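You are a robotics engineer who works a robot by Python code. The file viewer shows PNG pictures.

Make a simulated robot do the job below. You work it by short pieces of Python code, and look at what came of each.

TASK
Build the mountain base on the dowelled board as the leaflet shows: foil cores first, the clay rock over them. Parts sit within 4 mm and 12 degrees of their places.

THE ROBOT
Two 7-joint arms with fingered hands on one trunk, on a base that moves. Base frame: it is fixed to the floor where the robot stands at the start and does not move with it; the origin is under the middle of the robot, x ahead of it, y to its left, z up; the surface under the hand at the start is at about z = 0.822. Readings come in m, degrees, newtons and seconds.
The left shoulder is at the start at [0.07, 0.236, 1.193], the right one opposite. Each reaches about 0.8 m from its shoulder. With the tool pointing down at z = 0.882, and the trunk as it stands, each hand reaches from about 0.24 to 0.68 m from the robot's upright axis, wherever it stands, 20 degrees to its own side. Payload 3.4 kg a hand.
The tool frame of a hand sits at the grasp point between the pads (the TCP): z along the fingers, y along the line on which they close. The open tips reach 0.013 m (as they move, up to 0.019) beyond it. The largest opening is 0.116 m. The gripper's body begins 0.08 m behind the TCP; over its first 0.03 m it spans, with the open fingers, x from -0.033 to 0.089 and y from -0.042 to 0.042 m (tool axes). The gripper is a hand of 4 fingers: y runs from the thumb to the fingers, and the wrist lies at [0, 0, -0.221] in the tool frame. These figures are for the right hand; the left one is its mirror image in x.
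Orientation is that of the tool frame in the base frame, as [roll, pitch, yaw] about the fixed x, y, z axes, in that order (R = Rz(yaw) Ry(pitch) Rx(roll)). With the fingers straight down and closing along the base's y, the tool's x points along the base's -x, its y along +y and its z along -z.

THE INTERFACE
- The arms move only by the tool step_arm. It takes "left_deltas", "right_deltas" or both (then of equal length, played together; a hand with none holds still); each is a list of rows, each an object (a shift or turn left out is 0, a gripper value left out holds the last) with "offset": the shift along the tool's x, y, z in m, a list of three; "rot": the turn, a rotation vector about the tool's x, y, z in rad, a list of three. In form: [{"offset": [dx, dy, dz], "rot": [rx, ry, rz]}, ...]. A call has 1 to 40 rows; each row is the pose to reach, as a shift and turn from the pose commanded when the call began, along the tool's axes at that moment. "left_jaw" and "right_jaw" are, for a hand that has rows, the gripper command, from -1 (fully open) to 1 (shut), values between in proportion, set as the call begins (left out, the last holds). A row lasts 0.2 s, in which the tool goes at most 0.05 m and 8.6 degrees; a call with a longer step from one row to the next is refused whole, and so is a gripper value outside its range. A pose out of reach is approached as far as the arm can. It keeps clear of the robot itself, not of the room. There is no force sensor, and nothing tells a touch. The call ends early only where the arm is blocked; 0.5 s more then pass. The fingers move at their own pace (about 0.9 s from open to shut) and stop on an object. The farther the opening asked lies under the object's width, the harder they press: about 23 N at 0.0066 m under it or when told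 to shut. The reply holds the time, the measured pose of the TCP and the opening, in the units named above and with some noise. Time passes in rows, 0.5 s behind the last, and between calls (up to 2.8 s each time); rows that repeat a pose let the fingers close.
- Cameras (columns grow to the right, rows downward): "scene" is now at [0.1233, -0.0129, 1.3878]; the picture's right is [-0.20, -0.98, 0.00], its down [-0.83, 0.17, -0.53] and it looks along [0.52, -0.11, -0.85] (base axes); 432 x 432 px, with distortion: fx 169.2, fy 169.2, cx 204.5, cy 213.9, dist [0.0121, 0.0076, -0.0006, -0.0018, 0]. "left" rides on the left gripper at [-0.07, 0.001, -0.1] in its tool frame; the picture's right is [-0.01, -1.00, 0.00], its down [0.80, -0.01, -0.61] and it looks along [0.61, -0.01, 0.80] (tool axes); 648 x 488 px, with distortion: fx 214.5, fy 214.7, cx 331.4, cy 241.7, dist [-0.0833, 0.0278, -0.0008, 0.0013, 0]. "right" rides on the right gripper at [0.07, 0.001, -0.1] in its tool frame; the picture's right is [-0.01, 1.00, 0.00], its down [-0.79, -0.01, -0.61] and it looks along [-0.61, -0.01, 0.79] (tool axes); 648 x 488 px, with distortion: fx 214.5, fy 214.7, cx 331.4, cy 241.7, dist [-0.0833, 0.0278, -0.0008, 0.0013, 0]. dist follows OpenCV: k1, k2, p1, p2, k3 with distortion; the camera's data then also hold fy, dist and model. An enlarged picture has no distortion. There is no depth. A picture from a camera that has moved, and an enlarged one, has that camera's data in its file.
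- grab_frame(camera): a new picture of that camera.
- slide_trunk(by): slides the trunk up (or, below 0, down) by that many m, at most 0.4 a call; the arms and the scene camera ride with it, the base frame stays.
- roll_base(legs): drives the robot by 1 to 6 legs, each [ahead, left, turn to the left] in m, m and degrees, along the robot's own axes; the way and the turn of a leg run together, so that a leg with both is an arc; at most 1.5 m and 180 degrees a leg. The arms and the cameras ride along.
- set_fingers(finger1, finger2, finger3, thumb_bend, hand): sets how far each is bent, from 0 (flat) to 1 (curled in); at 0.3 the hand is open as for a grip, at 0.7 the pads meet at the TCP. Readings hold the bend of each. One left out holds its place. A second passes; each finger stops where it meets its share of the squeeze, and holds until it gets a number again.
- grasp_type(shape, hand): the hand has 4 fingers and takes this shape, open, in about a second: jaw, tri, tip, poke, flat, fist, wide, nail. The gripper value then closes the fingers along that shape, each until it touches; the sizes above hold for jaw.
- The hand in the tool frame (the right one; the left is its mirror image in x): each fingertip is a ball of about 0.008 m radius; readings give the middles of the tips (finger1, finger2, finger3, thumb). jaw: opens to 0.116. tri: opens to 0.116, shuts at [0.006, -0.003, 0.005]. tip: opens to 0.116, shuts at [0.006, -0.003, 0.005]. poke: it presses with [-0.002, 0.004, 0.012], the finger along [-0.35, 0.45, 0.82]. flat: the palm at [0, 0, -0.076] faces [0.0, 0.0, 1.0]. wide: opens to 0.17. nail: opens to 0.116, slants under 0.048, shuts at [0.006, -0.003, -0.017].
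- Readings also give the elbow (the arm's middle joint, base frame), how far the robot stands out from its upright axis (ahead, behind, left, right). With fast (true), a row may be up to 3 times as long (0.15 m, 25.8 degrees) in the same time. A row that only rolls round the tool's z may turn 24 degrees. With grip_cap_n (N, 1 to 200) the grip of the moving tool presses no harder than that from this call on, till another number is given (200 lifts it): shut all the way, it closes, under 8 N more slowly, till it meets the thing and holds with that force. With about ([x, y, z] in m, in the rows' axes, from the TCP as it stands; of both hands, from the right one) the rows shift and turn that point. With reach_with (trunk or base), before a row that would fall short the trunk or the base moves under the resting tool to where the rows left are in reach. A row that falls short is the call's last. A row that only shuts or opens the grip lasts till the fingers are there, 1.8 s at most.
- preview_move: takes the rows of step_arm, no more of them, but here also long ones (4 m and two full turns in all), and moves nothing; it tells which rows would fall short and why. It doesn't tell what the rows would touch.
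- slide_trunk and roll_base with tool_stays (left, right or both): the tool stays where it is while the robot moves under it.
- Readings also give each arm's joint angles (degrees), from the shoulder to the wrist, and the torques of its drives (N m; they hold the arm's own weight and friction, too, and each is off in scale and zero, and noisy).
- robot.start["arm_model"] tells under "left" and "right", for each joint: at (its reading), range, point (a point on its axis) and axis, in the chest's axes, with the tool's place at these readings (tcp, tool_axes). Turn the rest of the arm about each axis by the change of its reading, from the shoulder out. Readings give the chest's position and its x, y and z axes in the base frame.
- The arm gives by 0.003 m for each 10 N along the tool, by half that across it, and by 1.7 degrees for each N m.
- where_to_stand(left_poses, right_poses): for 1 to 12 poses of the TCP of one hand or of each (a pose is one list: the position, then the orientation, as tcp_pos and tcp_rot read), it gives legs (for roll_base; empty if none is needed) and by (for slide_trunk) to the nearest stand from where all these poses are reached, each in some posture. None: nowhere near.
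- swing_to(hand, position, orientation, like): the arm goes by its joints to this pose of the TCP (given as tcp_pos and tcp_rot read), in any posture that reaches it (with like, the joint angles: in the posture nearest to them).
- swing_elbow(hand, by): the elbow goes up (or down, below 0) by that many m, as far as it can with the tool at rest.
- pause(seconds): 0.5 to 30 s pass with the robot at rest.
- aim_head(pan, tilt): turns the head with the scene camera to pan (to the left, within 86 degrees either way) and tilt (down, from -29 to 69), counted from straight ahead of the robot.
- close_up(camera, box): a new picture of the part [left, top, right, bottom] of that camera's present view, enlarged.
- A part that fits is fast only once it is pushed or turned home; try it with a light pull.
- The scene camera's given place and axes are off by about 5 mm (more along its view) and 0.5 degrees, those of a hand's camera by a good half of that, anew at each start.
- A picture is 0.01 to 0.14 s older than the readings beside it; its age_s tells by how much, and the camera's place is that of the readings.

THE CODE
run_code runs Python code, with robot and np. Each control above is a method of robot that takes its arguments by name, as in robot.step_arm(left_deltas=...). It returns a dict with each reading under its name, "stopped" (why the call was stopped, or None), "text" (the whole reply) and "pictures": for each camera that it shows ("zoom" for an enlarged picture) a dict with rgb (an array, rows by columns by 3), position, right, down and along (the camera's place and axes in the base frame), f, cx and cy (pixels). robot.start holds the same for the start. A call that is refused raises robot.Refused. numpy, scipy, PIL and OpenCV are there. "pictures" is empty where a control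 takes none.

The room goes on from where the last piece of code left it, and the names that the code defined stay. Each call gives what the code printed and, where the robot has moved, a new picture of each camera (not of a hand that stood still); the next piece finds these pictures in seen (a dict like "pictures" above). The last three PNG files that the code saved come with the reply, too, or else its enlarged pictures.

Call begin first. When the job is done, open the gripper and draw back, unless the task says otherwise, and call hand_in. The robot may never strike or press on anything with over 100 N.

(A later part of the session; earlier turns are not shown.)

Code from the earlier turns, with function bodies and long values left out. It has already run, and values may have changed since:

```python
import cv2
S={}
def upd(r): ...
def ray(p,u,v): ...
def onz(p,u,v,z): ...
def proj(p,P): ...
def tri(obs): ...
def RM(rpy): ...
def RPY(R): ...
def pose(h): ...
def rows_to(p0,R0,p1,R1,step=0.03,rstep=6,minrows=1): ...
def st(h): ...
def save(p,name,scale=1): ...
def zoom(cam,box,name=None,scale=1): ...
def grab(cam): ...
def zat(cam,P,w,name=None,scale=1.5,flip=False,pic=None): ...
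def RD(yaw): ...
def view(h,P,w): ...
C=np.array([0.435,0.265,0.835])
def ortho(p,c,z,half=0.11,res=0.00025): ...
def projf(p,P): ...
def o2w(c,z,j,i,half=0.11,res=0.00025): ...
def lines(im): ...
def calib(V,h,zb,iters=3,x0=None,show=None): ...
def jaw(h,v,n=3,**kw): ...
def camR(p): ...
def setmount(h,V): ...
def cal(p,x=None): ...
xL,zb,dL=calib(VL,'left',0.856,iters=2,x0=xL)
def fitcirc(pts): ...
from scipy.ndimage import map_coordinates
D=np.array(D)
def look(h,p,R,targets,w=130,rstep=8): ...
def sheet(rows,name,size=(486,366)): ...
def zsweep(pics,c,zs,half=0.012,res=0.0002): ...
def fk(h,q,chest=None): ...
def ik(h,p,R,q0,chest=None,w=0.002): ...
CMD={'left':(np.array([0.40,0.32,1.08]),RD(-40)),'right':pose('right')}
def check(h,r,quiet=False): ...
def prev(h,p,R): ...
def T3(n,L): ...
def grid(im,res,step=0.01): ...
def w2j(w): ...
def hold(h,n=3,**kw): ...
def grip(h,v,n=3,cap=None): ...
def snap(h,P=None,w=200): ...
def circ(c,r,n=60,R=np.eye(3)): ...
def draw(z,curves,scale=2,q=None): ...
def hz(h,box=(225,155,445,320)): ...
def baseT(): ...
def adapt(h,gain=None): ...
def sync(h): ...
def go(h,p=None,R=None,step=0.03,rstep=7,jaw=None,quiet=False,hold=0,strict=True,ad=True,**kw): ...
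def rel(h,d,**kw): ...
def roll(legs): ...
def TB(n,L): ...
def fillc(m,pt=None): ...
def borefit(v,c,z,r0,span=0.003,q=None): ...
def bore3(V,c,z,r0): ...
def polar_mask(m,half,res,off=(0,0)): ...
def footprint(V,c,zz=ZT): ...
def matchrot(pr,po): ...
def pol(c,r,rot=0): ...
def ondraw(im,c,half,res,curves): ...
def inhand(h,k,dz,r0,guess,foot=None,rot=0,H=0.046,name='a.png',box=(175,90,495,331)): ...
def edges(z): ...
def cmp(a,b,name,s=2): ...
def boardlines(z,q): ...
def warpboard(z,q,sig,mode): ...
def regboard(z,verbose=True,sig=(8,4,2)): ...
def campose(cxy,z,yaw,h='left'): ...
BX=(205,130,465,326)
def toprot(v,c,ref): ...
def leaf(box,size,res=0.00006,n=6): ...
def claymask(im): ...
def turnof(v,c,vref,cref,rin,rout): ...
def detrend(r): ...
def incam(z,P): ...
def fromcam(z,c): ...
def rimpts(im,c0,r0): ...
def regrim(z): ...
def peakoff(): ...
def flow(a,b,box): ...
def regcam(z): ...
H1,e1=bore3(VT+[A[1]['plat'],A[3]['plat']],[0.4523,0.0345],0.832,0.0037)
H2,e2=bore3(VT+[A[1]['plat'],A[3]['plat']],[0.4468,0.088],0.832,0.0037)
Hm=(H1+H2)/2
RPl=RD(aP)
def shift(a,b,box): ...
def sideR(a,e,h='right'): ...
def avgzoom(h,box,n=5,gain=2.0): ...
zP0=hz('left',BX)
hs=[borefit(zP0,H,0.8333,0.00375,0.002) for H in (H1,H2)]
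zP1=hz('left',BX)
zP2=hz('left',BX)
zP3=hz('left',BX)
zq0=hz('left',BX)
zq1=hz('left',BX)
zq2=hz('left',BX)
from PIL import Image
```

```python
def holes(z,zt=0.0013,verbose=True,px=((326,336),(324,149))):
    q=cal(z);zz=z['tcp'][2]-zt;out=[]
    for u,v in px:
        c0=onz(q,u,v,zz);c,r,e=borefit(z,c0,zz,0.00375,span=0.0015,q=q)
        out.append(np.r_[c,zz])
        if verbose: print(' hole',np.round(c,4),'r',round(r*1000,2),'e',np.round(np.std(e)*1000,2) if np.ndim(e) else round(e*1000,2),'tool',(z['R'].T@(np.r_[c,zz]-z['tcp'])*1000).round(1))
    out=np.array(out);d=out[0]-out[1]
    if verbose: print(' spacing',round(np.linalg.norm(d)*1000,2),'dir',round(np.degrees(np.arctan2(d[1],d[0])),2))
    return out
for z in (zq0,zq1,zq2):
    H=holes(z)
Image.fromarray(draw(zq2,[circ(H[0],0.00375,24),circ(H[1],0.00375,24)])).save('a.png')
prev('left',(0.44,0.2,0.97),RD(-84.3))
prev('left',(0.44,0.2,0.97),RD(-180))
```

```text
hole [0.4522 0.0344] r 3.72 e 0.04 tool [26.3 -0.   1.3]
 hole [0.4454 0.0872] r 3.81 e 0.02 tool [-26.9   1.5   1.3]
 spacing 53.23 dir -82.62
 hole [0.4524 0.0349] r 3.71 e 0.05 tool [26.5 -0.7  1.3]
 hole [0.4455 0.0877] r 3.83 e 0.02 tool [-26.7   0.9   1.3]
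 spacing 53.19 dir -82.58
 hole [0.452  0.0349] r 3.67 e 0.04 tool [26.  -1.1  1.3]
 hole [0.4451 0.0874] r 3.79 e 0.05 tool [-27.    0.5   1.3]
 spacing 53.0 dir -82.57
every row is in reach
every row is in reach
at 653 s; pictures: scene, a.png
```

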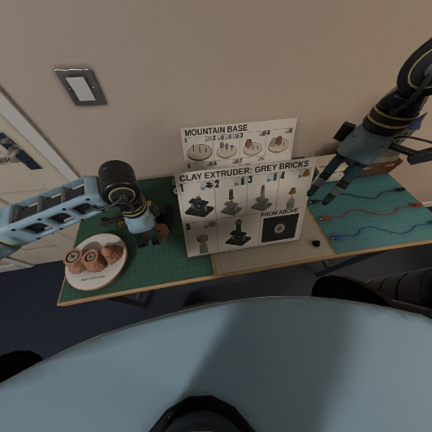

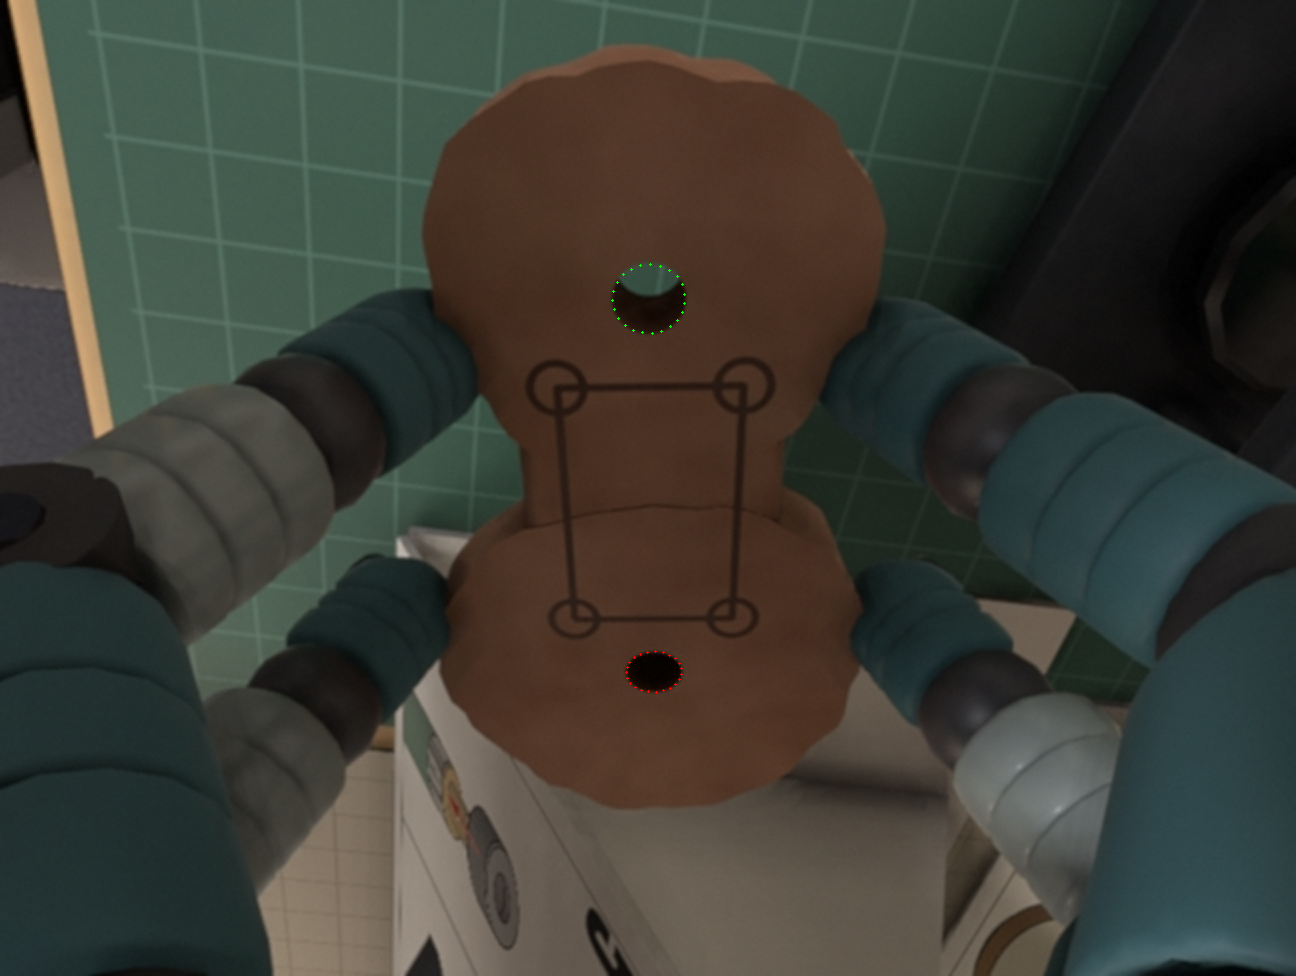

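```python
def ringfit(z,u,v,zz,r0=0.0026,q=None):
    q=q or cal(z);g=cv2.GaussianBlur(z['rgb'][...,0].astype(np.float32),(0,0),0.8);c=onz(q,u,v,zz)[:2]
    for it in range(3):
        pts=[]
        for a in np.linspace(0,2*np.pi,48,endpoint=False):
            rr=np.arange(r0-0.0009,r0+0.0009,0.00003);P=np.stack([c[0]+rr*np.cos(a),c[1]+rr*np.sin(a),0*rr+zz],1);uv=projf(q,P)
            s=map_coordinates(g,[uv[:,1],uv[:,0]],order=3);pts.append(P[s.argmin(),:2])
        f,e=fitcirc(pts);c=f[:2];r0=f[2]
    return np.r_[c,zz],r0
def rect(z,zz,px):
    R_=[ringfit(z,u,v,zz) for u,v in px];P=np.array([r[0] for r in R_])
    print('r',[round(r[1]*1000,2) for r in R_],'near w',np.linalg.norm(P[0]-P[1])*1000,'far w',np.linalg.norm(P[2]-P[3])*1000,'sides',np.linalg.norm(P[0]-P[2])*1000,np.linalg.norm(P[1]-P[3])*1000,'diag',np.linalg.norm(P[0]-P[3])*1000,np.linalg.norm(P[1]-P[2])*1000)
    return P
px=((278,194),(372,193),(287,309),(366,309))
for z in (zq0,zq1,zq2): rect(z,z['tcp'][2]-0.0013,px)
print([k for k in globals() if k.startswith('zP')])
Image.fromarray(np.hstack([globals()[k]['rgb'] for k in ('zP1','zP2','zP3') if k in globals()])).save('a.png')
```

```text
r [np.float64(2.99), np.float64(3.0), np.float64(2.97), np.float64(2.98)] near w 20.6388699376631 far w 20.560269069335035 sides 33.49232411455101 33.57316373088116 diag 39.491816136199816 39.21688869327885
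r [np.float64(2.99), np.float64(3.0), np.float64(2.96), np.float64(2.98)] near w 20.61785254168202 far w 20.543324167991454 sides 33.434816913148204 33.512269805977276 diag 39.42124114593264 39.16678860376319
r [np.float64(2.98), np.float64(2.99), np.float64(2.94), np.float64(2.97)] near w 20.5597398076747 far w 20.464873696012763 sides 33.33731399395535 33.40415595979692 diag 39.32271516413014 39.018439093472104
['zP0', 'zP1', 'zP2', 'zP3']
at 653 s; pictures: a.png
```

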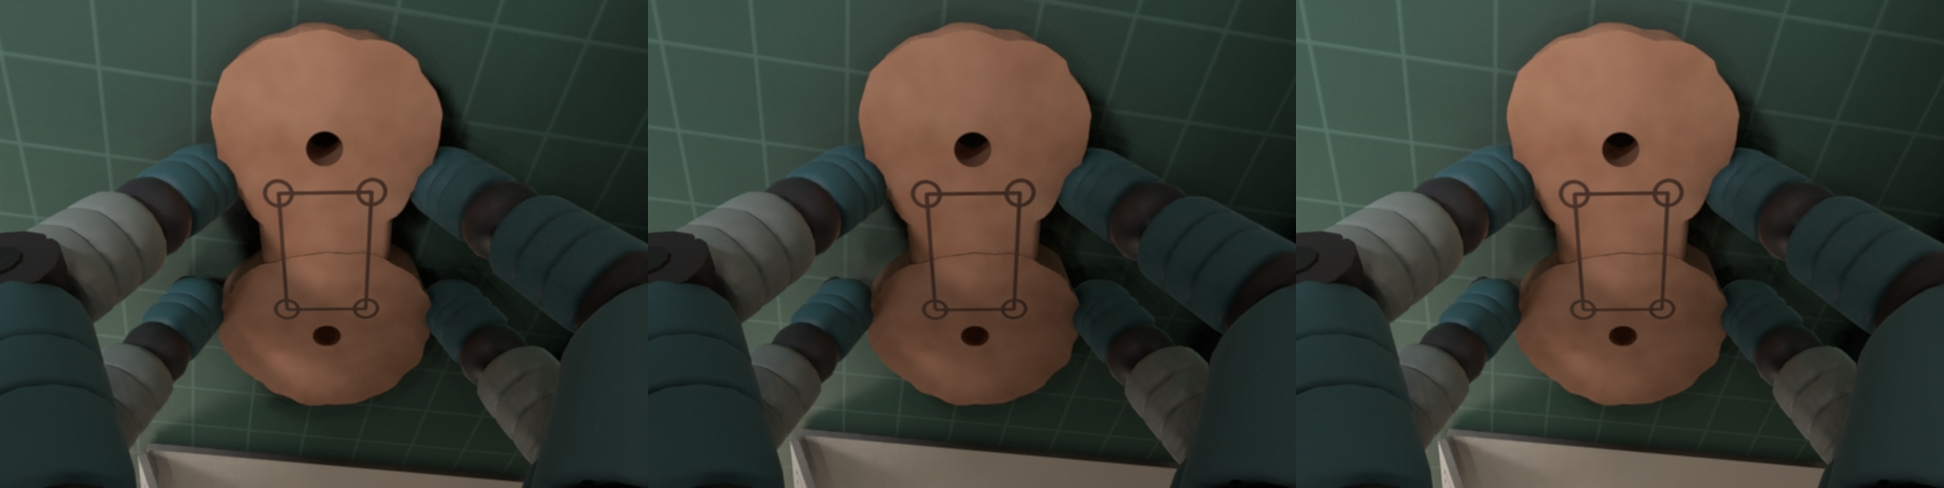

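```python
go('left',(0.44,0.19,0.97),RD(-84.3),step=0.02)
go('left',(0.44,0.22,0.97),RD(-180),rstep=6)
prev('left',(0.4375,0.282,0.97),RD(-284.7))
print(S["left joints allow a turn about the tool's z of"])
```

```text
left [0.4398 0.189  0.9693] [-180.0, -0.1, -84.3] err mm [-0.2 -1.  -0.7] [-0.1 -0.  -0. ] w 0.0425 J [63, 68, -67, 131, -99, 95, 66]
left [0.4397 0.2202 0.9702] [180.0, 0.3, 180.0] err mm [-0.3  0.2  0.2] [ 0.  -0.3 -0. ] w 0.0425 J [62, 74, -66, 131, -98, 92, -35]
every row is in reach
[130.0, -200.0]
at 658 s; pictures: scene, left
```

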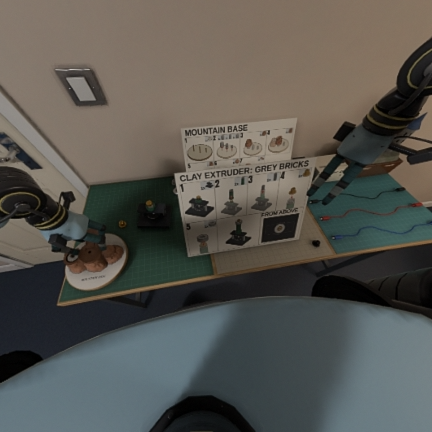

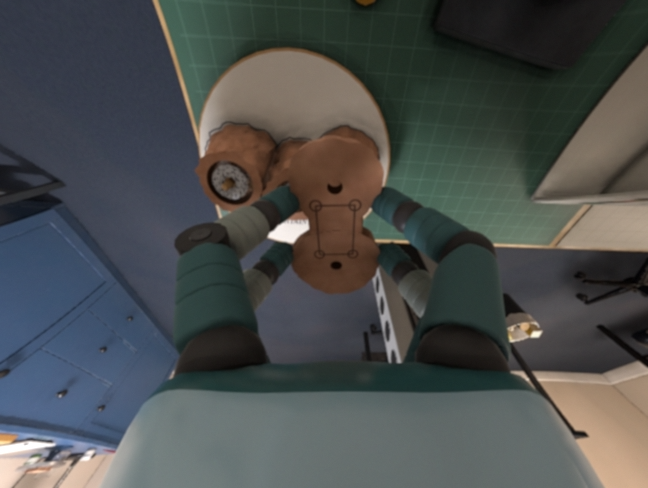

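```python
RF=RD(-284.7)
go('left',(0.4375,0.282,0.97),RF,rstep=6,hold=2)
zq3=hz('left',BX);zr3=hz('left',(145,70,525,356))
H=holes(zq3)
sh=regrim(zr3)
try: regboard(zr3,sig=(6,3,2))
except Exception as e: print(e)
Image.fromarray(draw(zr3,[circ(H[0],0.00375,24),circ(H[1],0.00375,24),circ(np.r_[C[:2],zb],0.094,120)]+[circ(np.r_[d[:2],zb+0.055],0.003,16) for d in D])).save('a.png')
```

```text
left [0.4381 0.2823 0.9699] [-179.9, 0.3, 75.4] err mm [ 0.6  0.3 -0.1] [-0.3  0.2  0.1] w 0.0425 J [59, 85, -64, 128, -94, 88, -152]
 hole [0.4429 0.3068] r 3.67 e 0.05 tool [24.9 -1.5  1.2]
 hole [0.4312 0.2552] r 3.83 e 0.19 tool [-27.9   0.2   1.4]
 spacing 52.86 dir 77.23
rim n 125 shift mm [ 0.572  -0.075   0.1677] res 0.08085668436006274
cc 0.99 dowel shift mm [[0.6, -0.3], [0.5, -0.3], [0.5, -0.3]] yaw -0.07
at 663 s; pictures: scene, left, a.png
```

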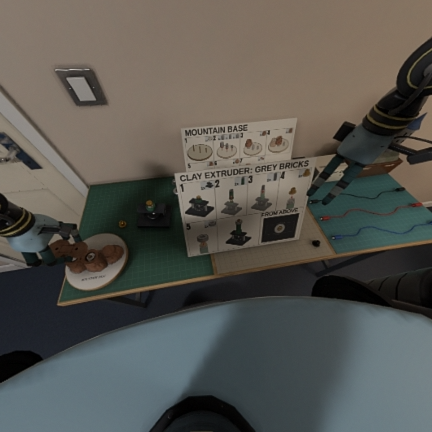

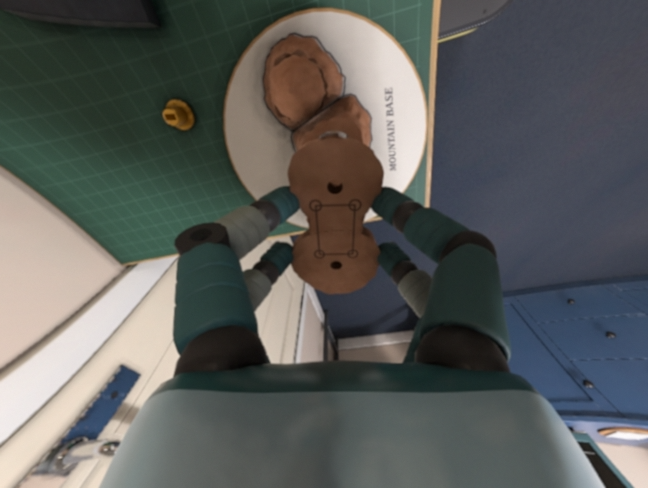

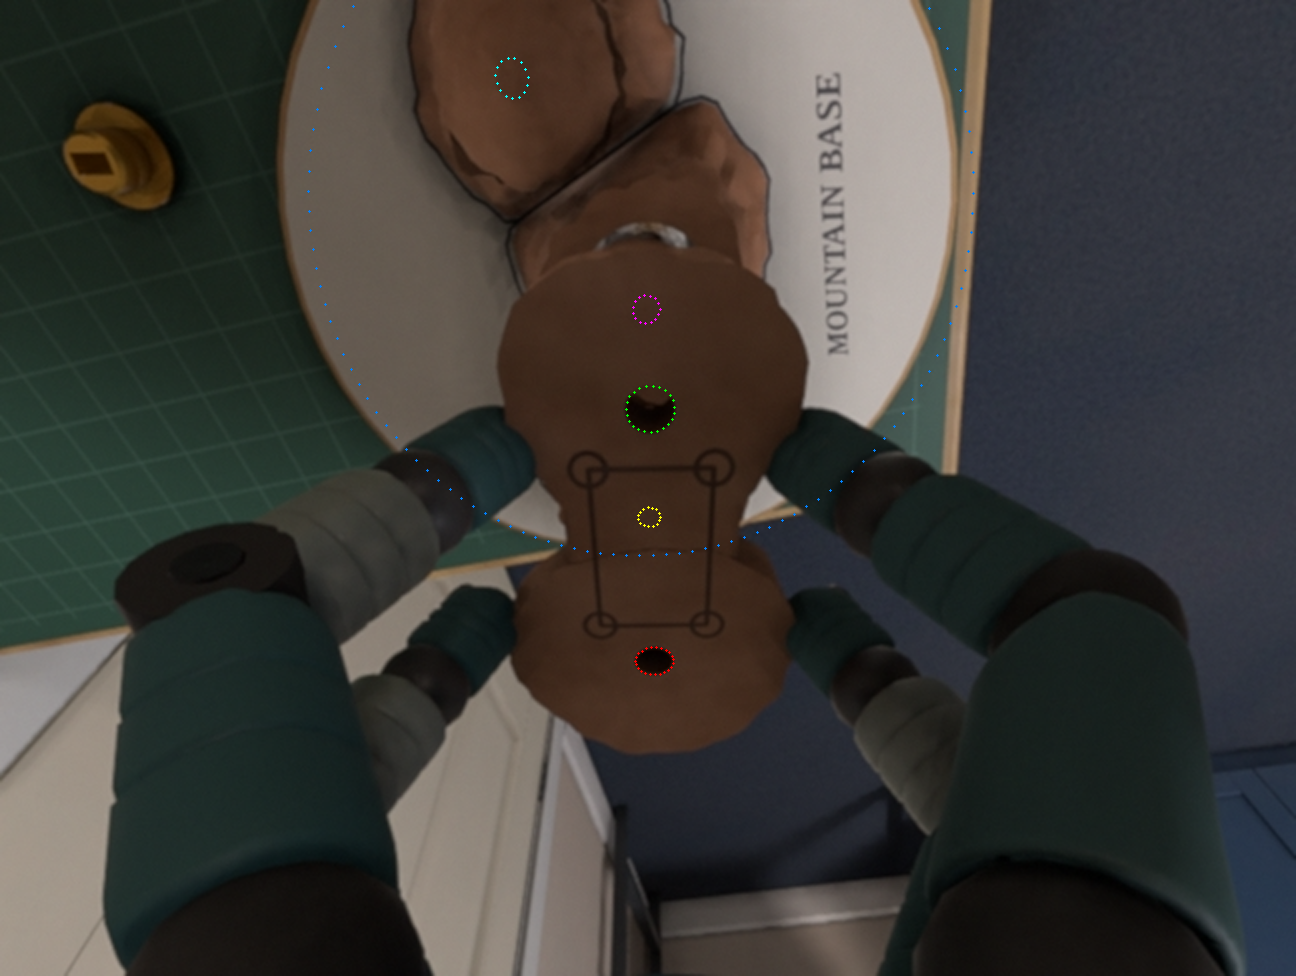

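```python
SP=np.linalg.norm((D[0]-D[1])[:2]);print('dowel spacing',SP*1000)
def holes_cam(z):
    H=holes(z,verbose=False);q=cal(z);s=SP/np.linalg.norm(H[0]-H[1])
    return np.array([incam(z,h)*s for h in H])
HC=[holes_cam(z) for z in (zq0,zq1,zq2,zq3)]
print((np.array(HC)*1000).round(2))
HCm=np.mean(HC[:3],0)
def align(n=2,show=True):
    out=[]
    for i in range(n):
        z=hz('left',(165,20,505,276))
        Ds,ang=regboard(z,verbose=False,sig=(6,3,2))
        Hs=np.array([fromcam(z,c) for c in HCm])
        e=(Ds-Hs)[:,:2] if len(Ds)==2 else (Ds[:2]-Hs)[:,:2]
        dh=Hs[0]-Hs[1];dd=Ds[0]-Ds[1]
        da=np.degrees(np.arctan2(dd[1],dd[0])-np.arctan2(dh[1],dh[0]))
        print('board shift',((Ds-D)[:2,:2]*1000).round(1).tolist(),'yaw',round(ang,2),'| dowel-hole mm',(e*1000).round(2).tolist(),'dang',round(da,2),'hole z',Hs[:,2].round(4))
        out.append(np.r_[e.mean(0),da])
    return np.mean(out,0),z,Ds,Hs
rel('left',[0.0,0.0,-0.03],step=0.01,hold=2)
e,z,Ds,Hs=align(3)
Image.fromarray(draw(z,[circ(Hs[0],0.00375,24),circ(Hs[1],0.00375,24)]+[circ(np.r_[d[:2],zb+0.055],0.003,16) for d in Ds])).save('a.png')
```

```text
dowel spacing 53.60511616376102
[[[  2.95  15.75 139.65]
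  [  1.8  -26.96 107.26]]

 [[  2.96  15.73 139.59]
  [  1.78 -26.99 107.23]]

 [[  2.98  15.71 139.56]
  [  1.77 -26.98 107.17]]

 [[  3.1   15.4  139.26]
  [  1.74 -27.46 107.09]]]
left [0.4376 0.2818 0.9393] [-179.8, 0.3, 75.4] err mm [ 0.  -0.2 -0.7] [-0.2  0.2  0.1] w 0.0425 J [56, 85, -66, 127, -98, 84, -152]
board shift [[0.5, -1.2], [0.6, -1.2]] yaw 0.06 | dowel-hole mm [[-0.09, -0.98], [-0.13, -0.97]] dang -0.04 hole z [0.9376 0.9379]
board shift [[0.5, -1.2], [0.6, -1.2]] yaw 0.06 | dowel-hole mm [[-0.09, -0.97], [-0.13, -0.96]] dang -0.04 hole z [0.9376 0.9379]
board shift [[0.5, -1.2], [0.6, -1.2]] yaw 0.06 | dowel-hole mm [[-0.09, -0.97], [-0.13, -0.97]] dang -0.04 hole z [0.9376 0.9379]
at 664 s; pictures: scene, left, a.png
```

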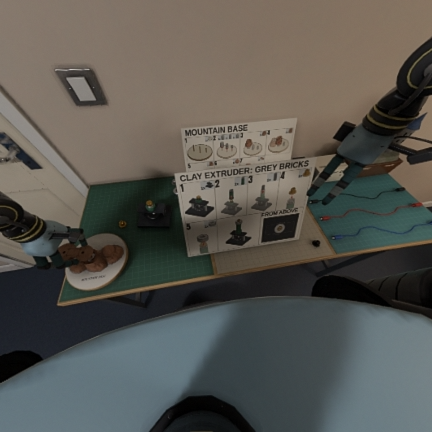

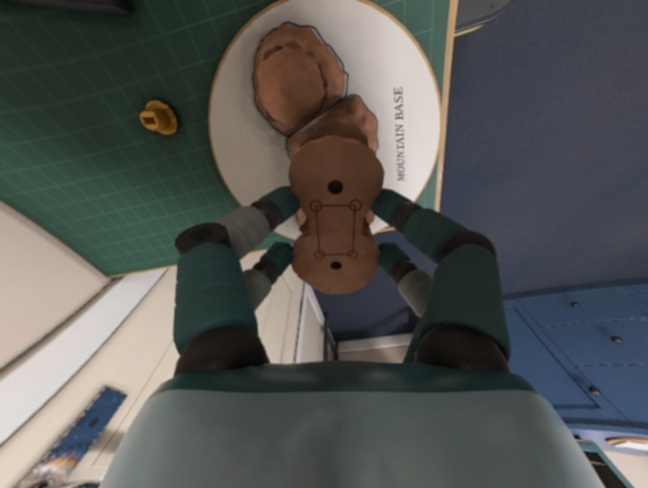

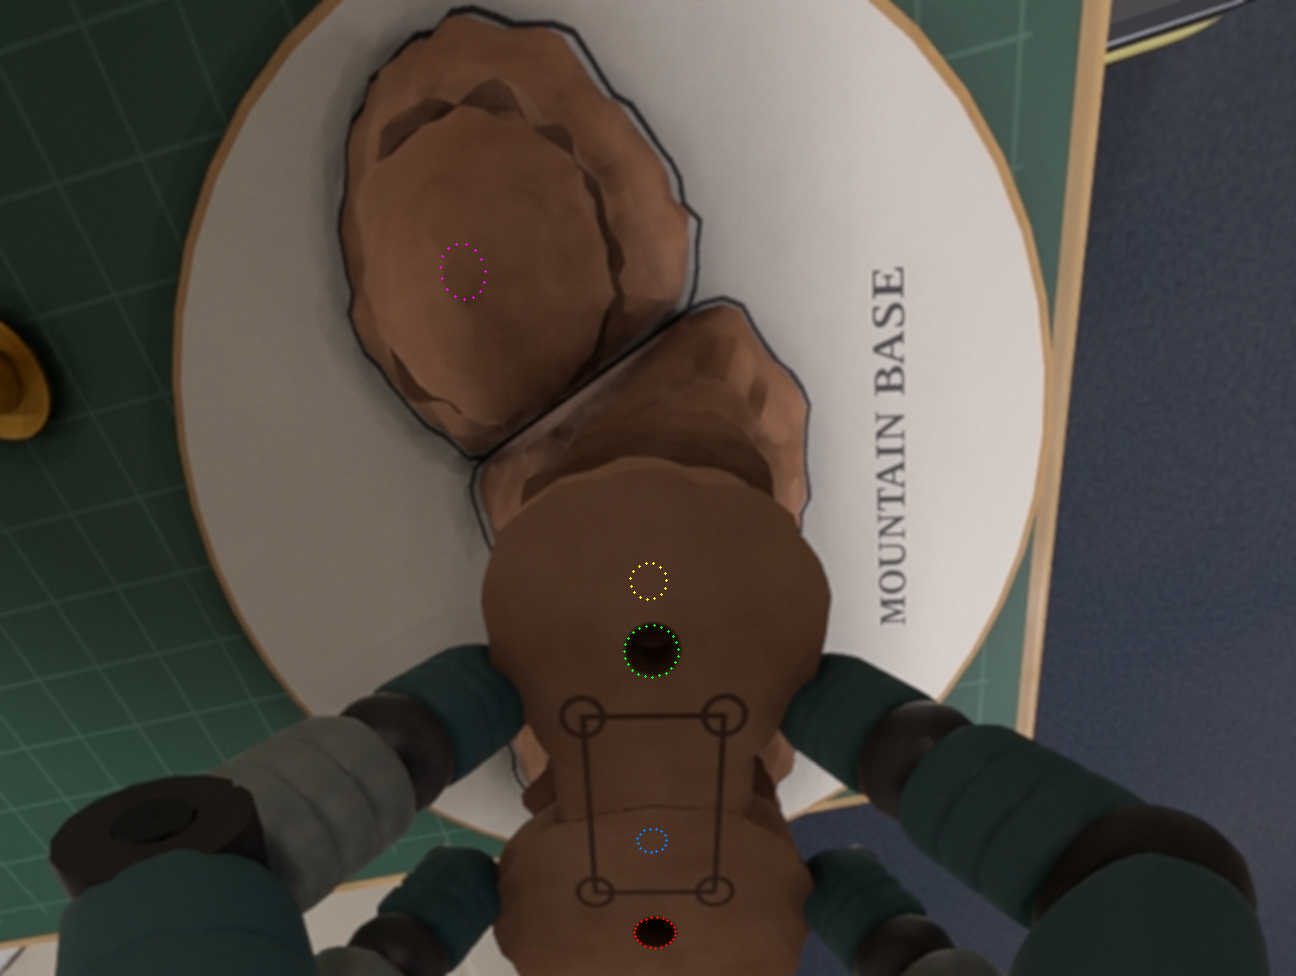

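```python
zq4=hz('left',BX);hc=holes_cam(zq4);print((hc*1000).round(2))
HCm=(hc+HC[3])/2
e,z,Ds,Hs=align(1)
rel('left',[e[0],e[1],-0.012],step=0.004,hold=3)
e,z,Ds,Hs=align(1)
```

```text
[[  3.02  15.6  139.32]
 [  1.98 -27.26 107.15]]
board shift [[0.5, -1.2], [0.6, -1.2]] yaw 0.06 | dowel-hole mm [[0.09, -0.64], [0.04, -0.63]] dang -0.06 hole z [0.9377 0.9377]
left [0.4386 0.2824 0.9267] [-179.9, 0.3, 75.4] err mm [ 1.   1.  -1.3] [-0.2  0.2  0.1] w 0.0425 J [55, 84, -67, 127, -100, 82, -152]
board shift [[0.8, 0.5], [0.8, 0.5]] yaw 0.06 | dowel-hole mm [[-0.04, 0.37], [-0.09, 0.38]] dang -0.05 hole z [0.9251 0.9251]
at 665 s; pictures: scene, left, 840_zoom.png, 841_zoom.png, 843_zoom.png
```

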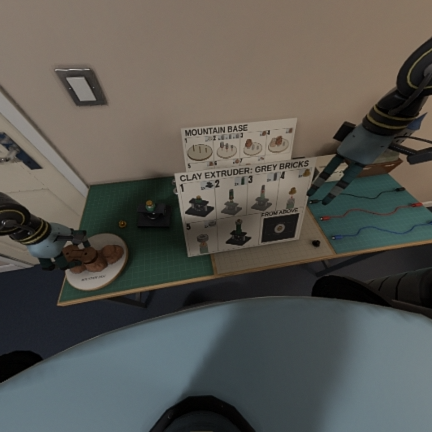

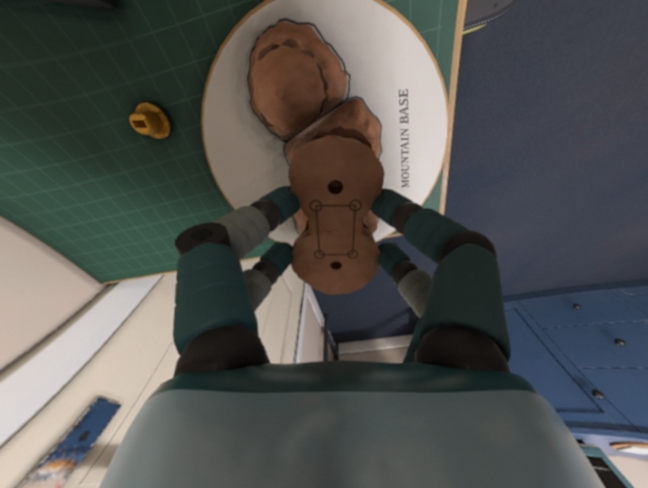

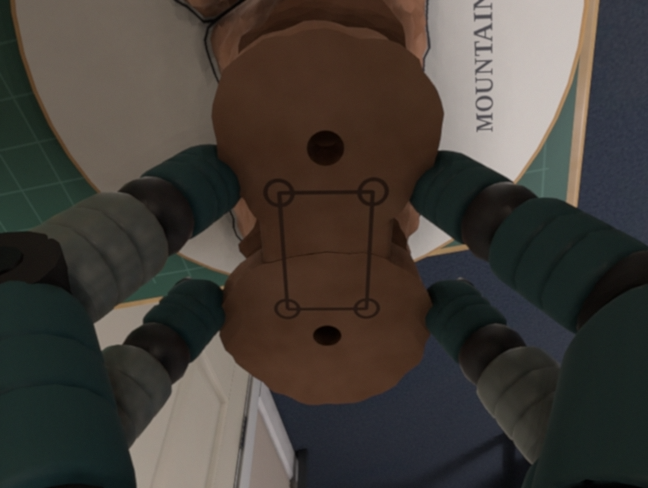

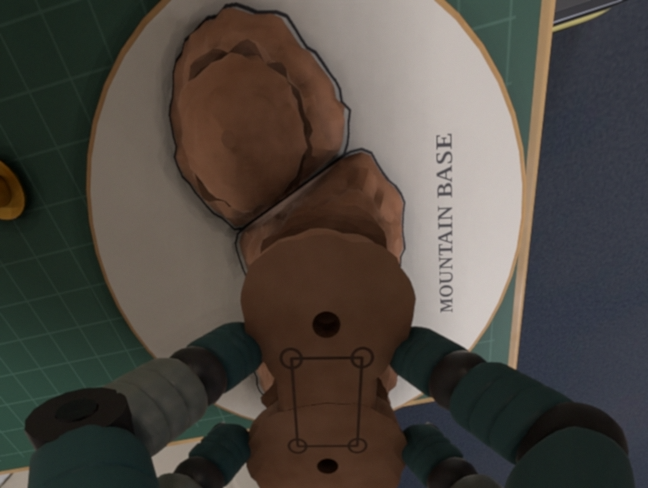

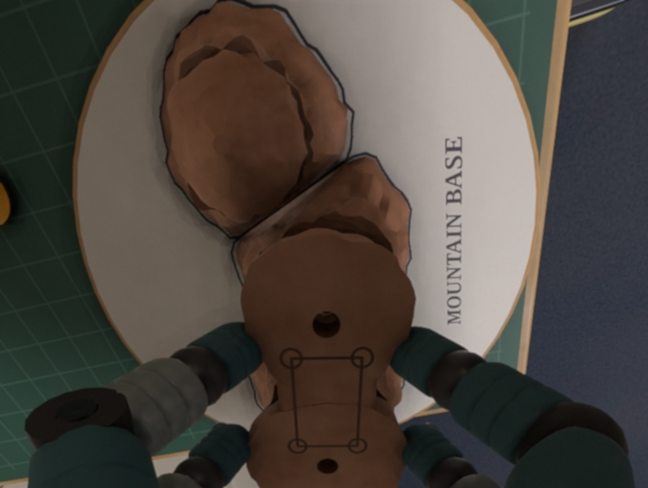

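```python
za=avgzoom('left',(305,165,365,210),n=6,gain=4.0)
Hs=np.array([fromcam(za,c) for c in HCm])
im=draw(za,[circ(Hs[1],0.00375,30),circ(Hs[1]-[0,0,0.011],0.00375,30),circ(np.r_[Ds[1][:2],zb+0.055],0.0022,20),circ(np.r_[Ds[1][:2],zb+0.054],0.003,20)],scale=1)
Image.fromarray(np.hstack([za['rgb'],im])).save('a.png')
```

```text
at 665 s; pictures: a.png
```

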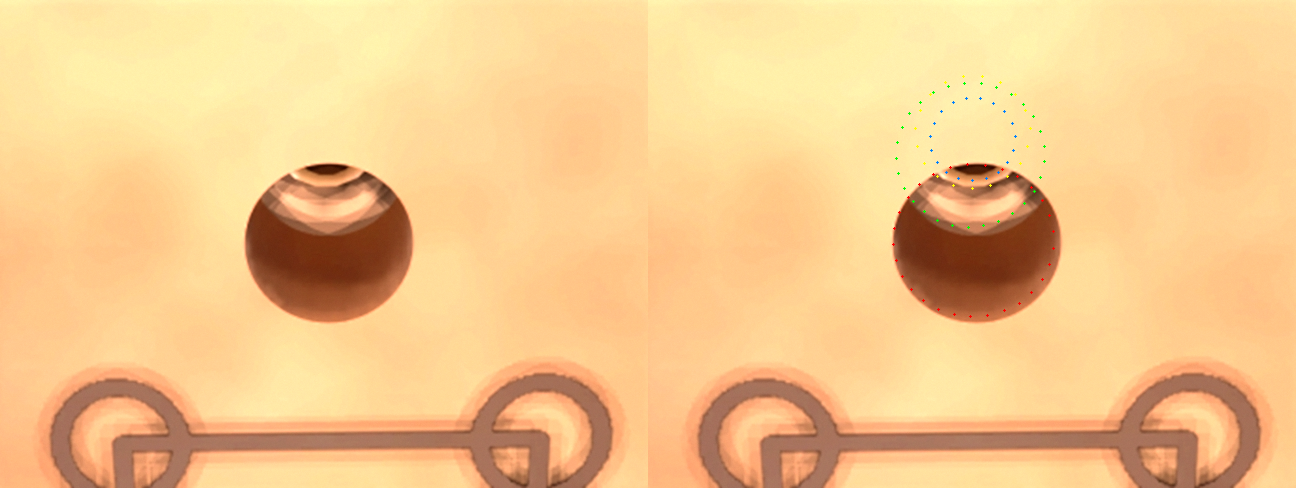

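```python
def marks(z):
    g=cv2.GaussianBlur(z['rgb'][...,0].astype(np.float32),(0,0),1.0);g0=cv2.GaussianBlur(ZREF['rgb'][...,0].astype(np.float32),(0,0),1.0);out=[]
    for u,v in ((279,192),(373,191),(288,308),(367,308)):
        t=g0[v-17:v+18,u-19:u+20];s=g[v-37:v+38,u-39:u+40];m=cv2.matchTemplate(s,t,cv2.TM_CCOEFF_NORMED);j,i=np.unravel_index(m.argmax(),m.shape)
        def sub(a,b,c): return 0.5*(a-c)/(a-2*b+c)
        try: out.append((i-20+sub(*m[j,i-1:i+2]),j-20+sub(*m[j-1:j+2,i])))
        except Exception: out.append((np.nan,np.nan))
    return np.array(out)
ZREF=hz('left',BX)
rel('left',[0,0.0001,0],quiet=True)
for k in range(5):
    rel('left',[0,0,-0.0015],hold=1,quiet=True)
    z=hz('left',BX);m=marks(z)
    print('cmd z',round(CMD['left'][0][2],4),'tcp',S['left_tcp_pos'],'w',S['left_width'],'marks',m.round(1).tolist())
    if np.abs(m).max()>2.5: print('shift!');break
za=avgzoom('left',(285,160,385,280),n=3,gain=2.5)
Image.fromarray(za['rgb']).save('a.png')
```

```text
cmd z 0.9265 tcp [0.4377, 0.2828, 0.9259] w 0.0425 marks [[-0.0, 0.0], [0.0, -0.0], [0.0, -0.0], [-0.0, 0.0]]
cmd z 0.925 tcp [0.4376, 0.2829, 0.9258] w 0.0425 marks [[-0.0, -0.0], [0.0, -0.0], [0.0, -0.0], [-0.0, -0.0]]
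cmd z 0.9235 tcp [0.4384, 0.2824, 0.9221] w 0.0425 marks [[-0.0, -0.0], [0.0, -0.0], [0.0, -0.0], [0.0, 0.0]]
cmd z 0.922 tcp [0.4373, 0.2817, 0.9219] w 0.0425 marks [[0.0, -0.0], [0.0, 0.0], [-0.0, 0.2], [0.0, 0.2]]
cmd z 0.9205 tcp [0.4375, 0.2821, 0.9196] w 0.0425 marks [[0.0, 0.1], [0.0, 0.1], [-0.0, 0.2], [-0.0, 0.2]]
at 669 s; pictures: scene, left, a.png
```

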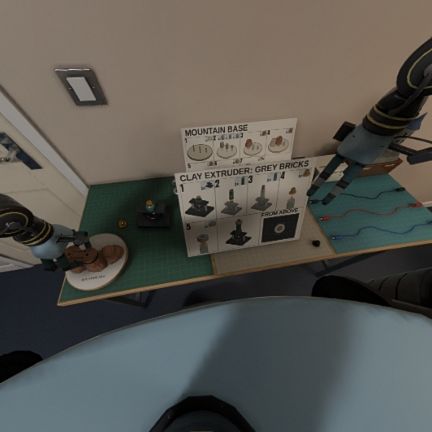

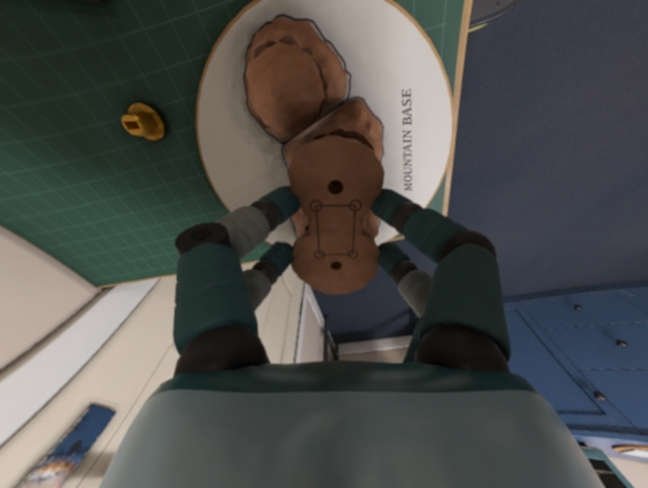

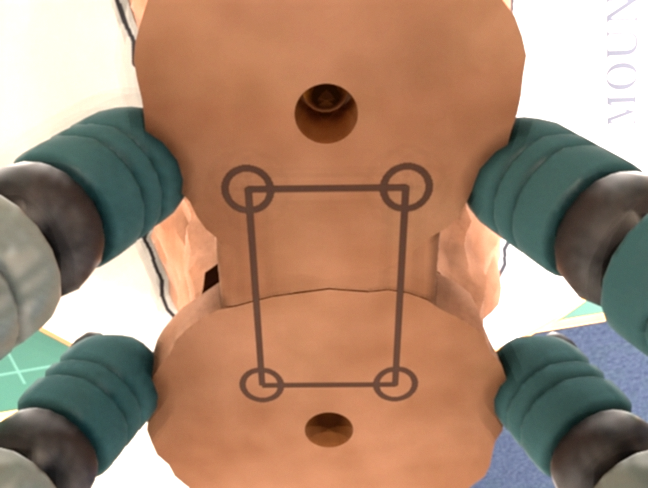

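```python
for k in range(8):
    rel('left',[0,0,-0.001],hold=1,quiet=True)
    z=hz('left',BX);m=marks(z)
    print('cmd z',round(CMD['left'][0][2],4),'tcp',S['left_tcp_pos'],'w',S['left_width'],'marks',m.round(1).tolist(),S['left_joint torques'])
    if np.abs(m).max()>1.5: print('shift!');break
za=avgzoom('left',(285,160,385,280),n=3,gain=2.5)
Image.fromarray(za['rgb']).save('a.png')
```

```text
cmd z 0.9195 tcp [0.4364, 0.2823, 0.9188] w 0.0425 marks [[0.0, 0.0], [0.0, 0.0], [0.0, 0.1], [-0.0, 0.1]] [5.6, 3.44, 5.53, 0.86, -0.01, -0.04, 0.01]
cmd z 0.9185 tcp [0.4372, 0.2817, 0.9167] w 0.0425 marks [[0.0, -0.1], [0.1, -0.0], [0.0, 0.0], [0.0, 0.1]] [5.95, 3.72, 5.76, 1.14, 0.04, 0.05, 0.03]
cmd z 0.9175 tcp [0.4372, 0.2818, 0.9164] w 0.0425 marks [[0.0, -0.0], [0.1, -0.0], [0.0, 0.0], [0.0, 0.1]] [5.73, 3.41, 5.7, 0.91, -0.05, -0.04, 0.03]
cmd z 0.9165 tcp [0.438, 0.2815, 0.9167] w 0.0425 marks [[0.0, -0.0], [0.1, -0.0], [0.0, 0.0], [0.0, 0.1]] [5.64, 3.5, 5.69, 0.86, -0.07, 0.0, 0.04]
cmd z 0.9155 tcp [0.437, 0.2836, 0.9151] w 0.0425 marks [[0.0, -0.1], [0.1, -0.1], [0.0, 0.1], [0.0, 0.1]] [5.62, 3.42, 5.55, 1.24, -0.08, 0.02, 0.04]
cmd z 0.9145 tcp [0.4376, 0.2827, 0.9149] w 0.0425 marks [[-0.3, -0.7], [-0.2, -1.2], [0.1, 0.7], [0.3, 0.2]] [5.25, 4.1, 4.95, 1.09, 0.11, 0.07, 0.08]
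cmd z 0.9135 tcp [0.4376, 0.2827, 0.9147] w 0.0425 marks [[-0.3, -0.4], [-0.1, -1.0], [0.1, 0.9], [0.4, 0.4]] [4.44, 3.68, 4.45, 1.13, 0.02, 0.07, 0.05]
cmd z 0.9125 tcp [0.4376, 0.2826, 0.9145] w 0.0425 marks [[-0.3, 0.0], [-0.0, -0.5], [0.1, 1.3], [0.4, 0.8]] [3.88, 2.83, 3.8, 0.64, 0.13, -0.01, 0.01]
at 674 s; pictures: scene, left, a.png
```

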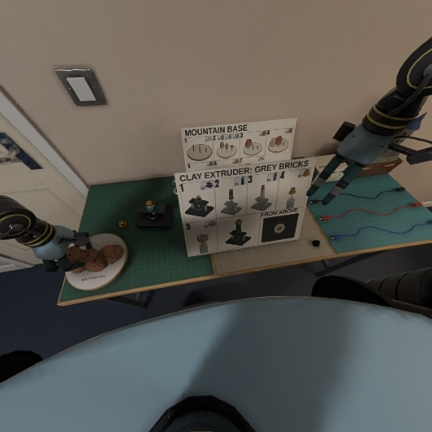

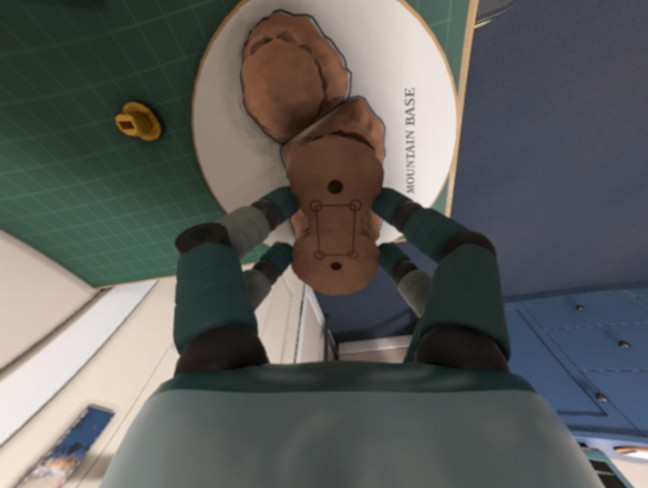

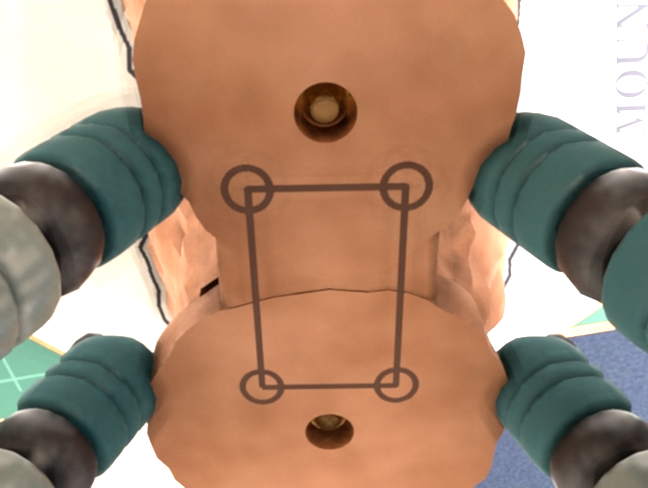

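```python
rel('left',[0,0,-0.001],hold=2,quiet=True,strict=False)
z=hz('left',BX);print(S['left_tcp_pos'],marks(z).round(1).tolist(),S['left_joint torques'])
rel('left',[0,0,0.003],hold=2,quiet=True,step=0.0015)
z=hz('left',BX);print(S['left_tcp_pos'],marks(z).round(1).tolist(),S['left_joint torques'])
grip('left',w2j(0.068),4)
z=hz('left',BX);print(S['left_tcp_pos'],marks(z).round(1).tolist())
Image.fromarray(np.clip(z['rgb']*1.6,0,255).astype(np.uint8)).save('a.png')
```

```text
[0.4373, 0.282, 0.9135] [[-0.2, 0.5], [0.3, -0.1], [0.2, 1.8], [0.7, 1.2]] [3.69, 2.77, 3.16, 0.94, 0.14, -0.04, 0.03]
[0.4373, 0.282, 0.9139] [[-0.2, -0.6], [-0.0, -1.1], [0.2, 0.8], [0.5, 0.2]] [5.31, 3.83, 4.89, 1.19, 0.13, 0.03, 0.05]
w 0.0665 bend [0.47, 0.46, 0.46, 0.48] tips [[-19.3, 41.9, 4.1], [19.5, 42.1, 4.2], [18.7, -42.2, 4.9], [-19.4, -42.1, 4.3]]
[0.4372, 0.282, 0.9133] [[0.0, 0.5], [0.6, -0.4], [0.7, 2.4], [1.3, 1.5]]
at 677 s; pictures: scene, left, a.png
```

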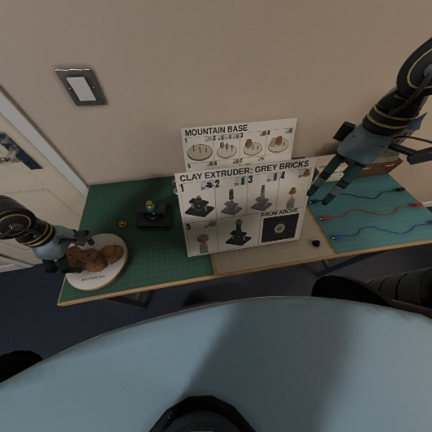

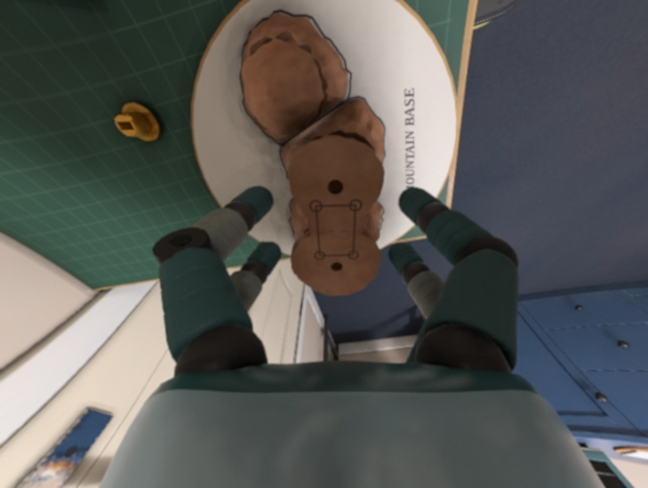

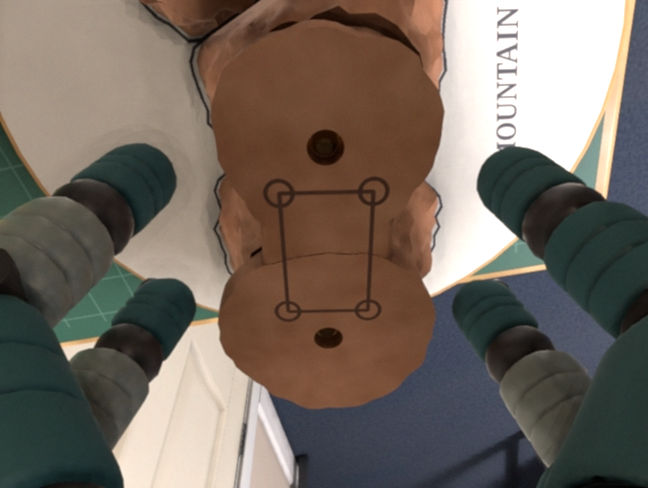

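```python
rel('left',[0,0,0.045],step=0.01,hold=1)
go('left',(0.452,0.335,0.985),RF,step=0.015,hold=2)
zt=avgzoom('left',(205,50,465,246),n=3,gain=1.6)
regboard(hz('left',(165,20,505,276)),sig=(6,3,2))
Image.fromarray(cv2.resize(zt['rgb'],None,fx=2,fy=2,interpolation=cv2.INTER_CUBIC)).save('a.png')
```

```text
left [0.4361 0.2818 0.9594] [180.0, 0.3, 75.5] err mm [-1.5  0.3 -0.1] [-0.3  0.1  0.2] w 0.0665 J [57, 85, -64, 128, -96, 86, -152]
left [0.4513 0.3356 0.9833] [-179.9, 0.3, 75.5] err mm [-0.7  0.6 -1.7] [-0.3  0.2  0.2] w 0.0665 J [59, 89, -61, 121, -91, 88, -163]
cc 0.98 dowel shift mm [[-0.5, -0.8], [-0.5, -0.8], [-0.6, -0.8]] yaw -0.1
at 681 s; pictures: scene, left, a.png
```

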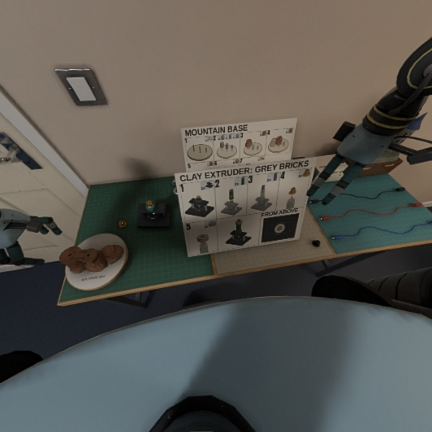

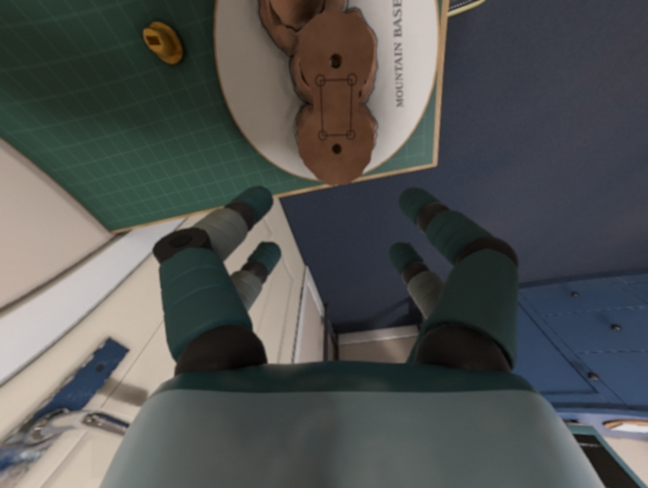

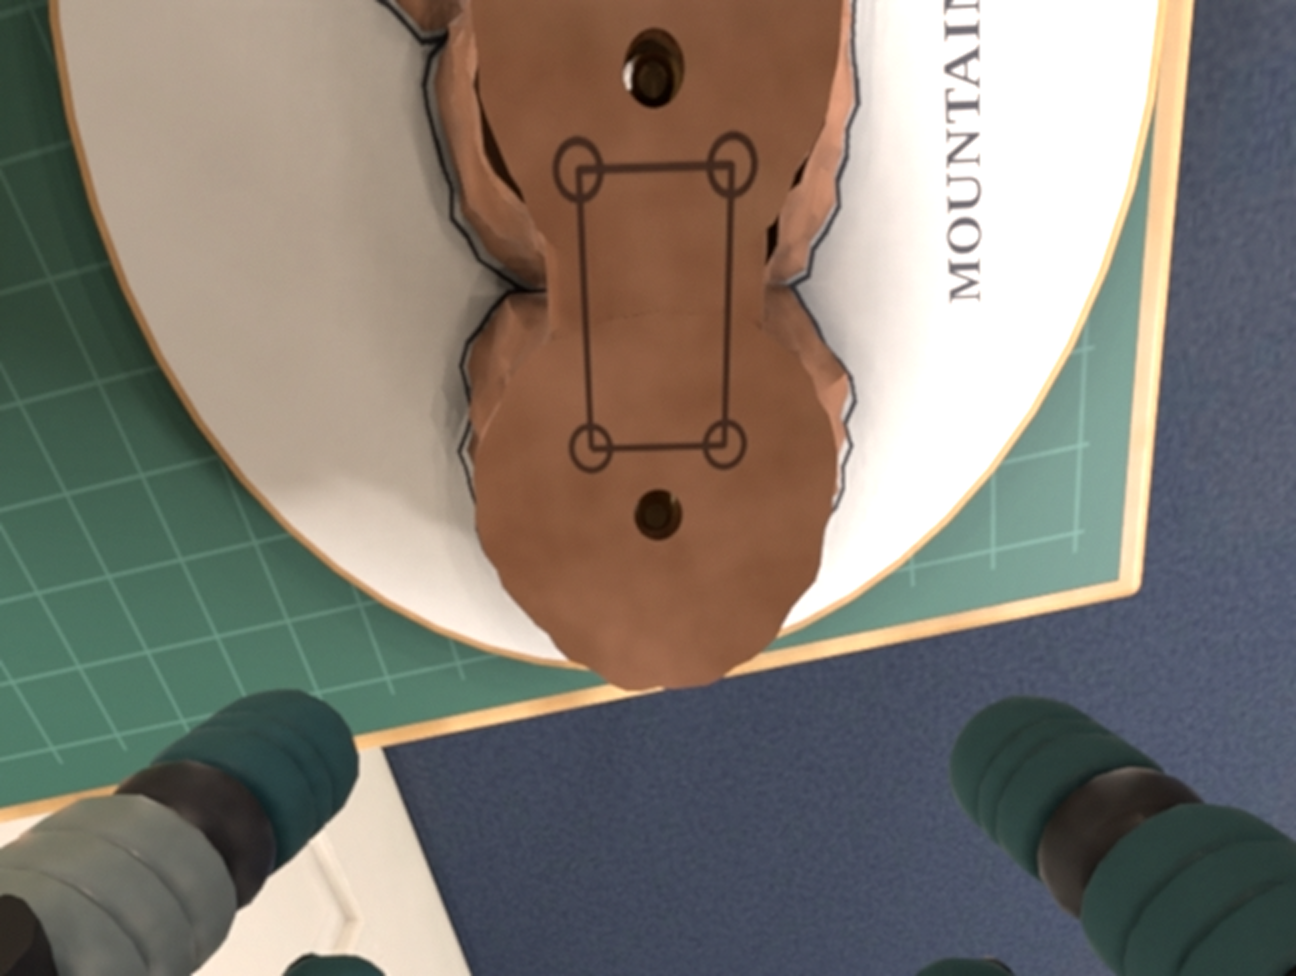

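```python
go('left',(0.43,0.30,1.0),RD(-190),rstep=8,jaw=-1)
go('left',(0.41,0.28,1.0),RD(-100),rstep=8)
prev('left',(0.37,0.275,0.97),RD(-10))
go('left',(0.37,0.275,0.98),RD(-10),rstep=8,hold=2,strict=False);sync('left')
zf=avgzoom('left',(240,185,420,320),n=3,gain=1.5)
Image.fromarray(cv2.resize(zf['rgb'][::-1,::-1],None,fx=2,fy=2,interpolation=cv2.INTER_CUBIC)).save('a.png')
```

```text
left [0.4301 0.3008 1.0001] [179.9, 0.0, 169.9] err mm [0.1 0.8 0.1] [ 0.1 -0.  -0.1] w 0.1157 J [57, 90, -56, 129, -90, 91, -61]
left [0.4104 0.2802 0.9992] [179.9, 0.0, -99.8] err mm [ 0.4  0.2 -0.8] [0.  0.1 0.2] w 0.1157 J [54, 91, -54, 135, -89, 90, 34]
every row is in reach
left [0.3702 0.275  0.9792] [-179.8, 0.2, -10.2] err mm [ 0.2  0.  -0.8] [ 0.2  0.2 -0.2] w 0.1157 J [56, 99, -60, 144, -91, 83, 125]
at 690 s; pictures: scene, left, a.png
```

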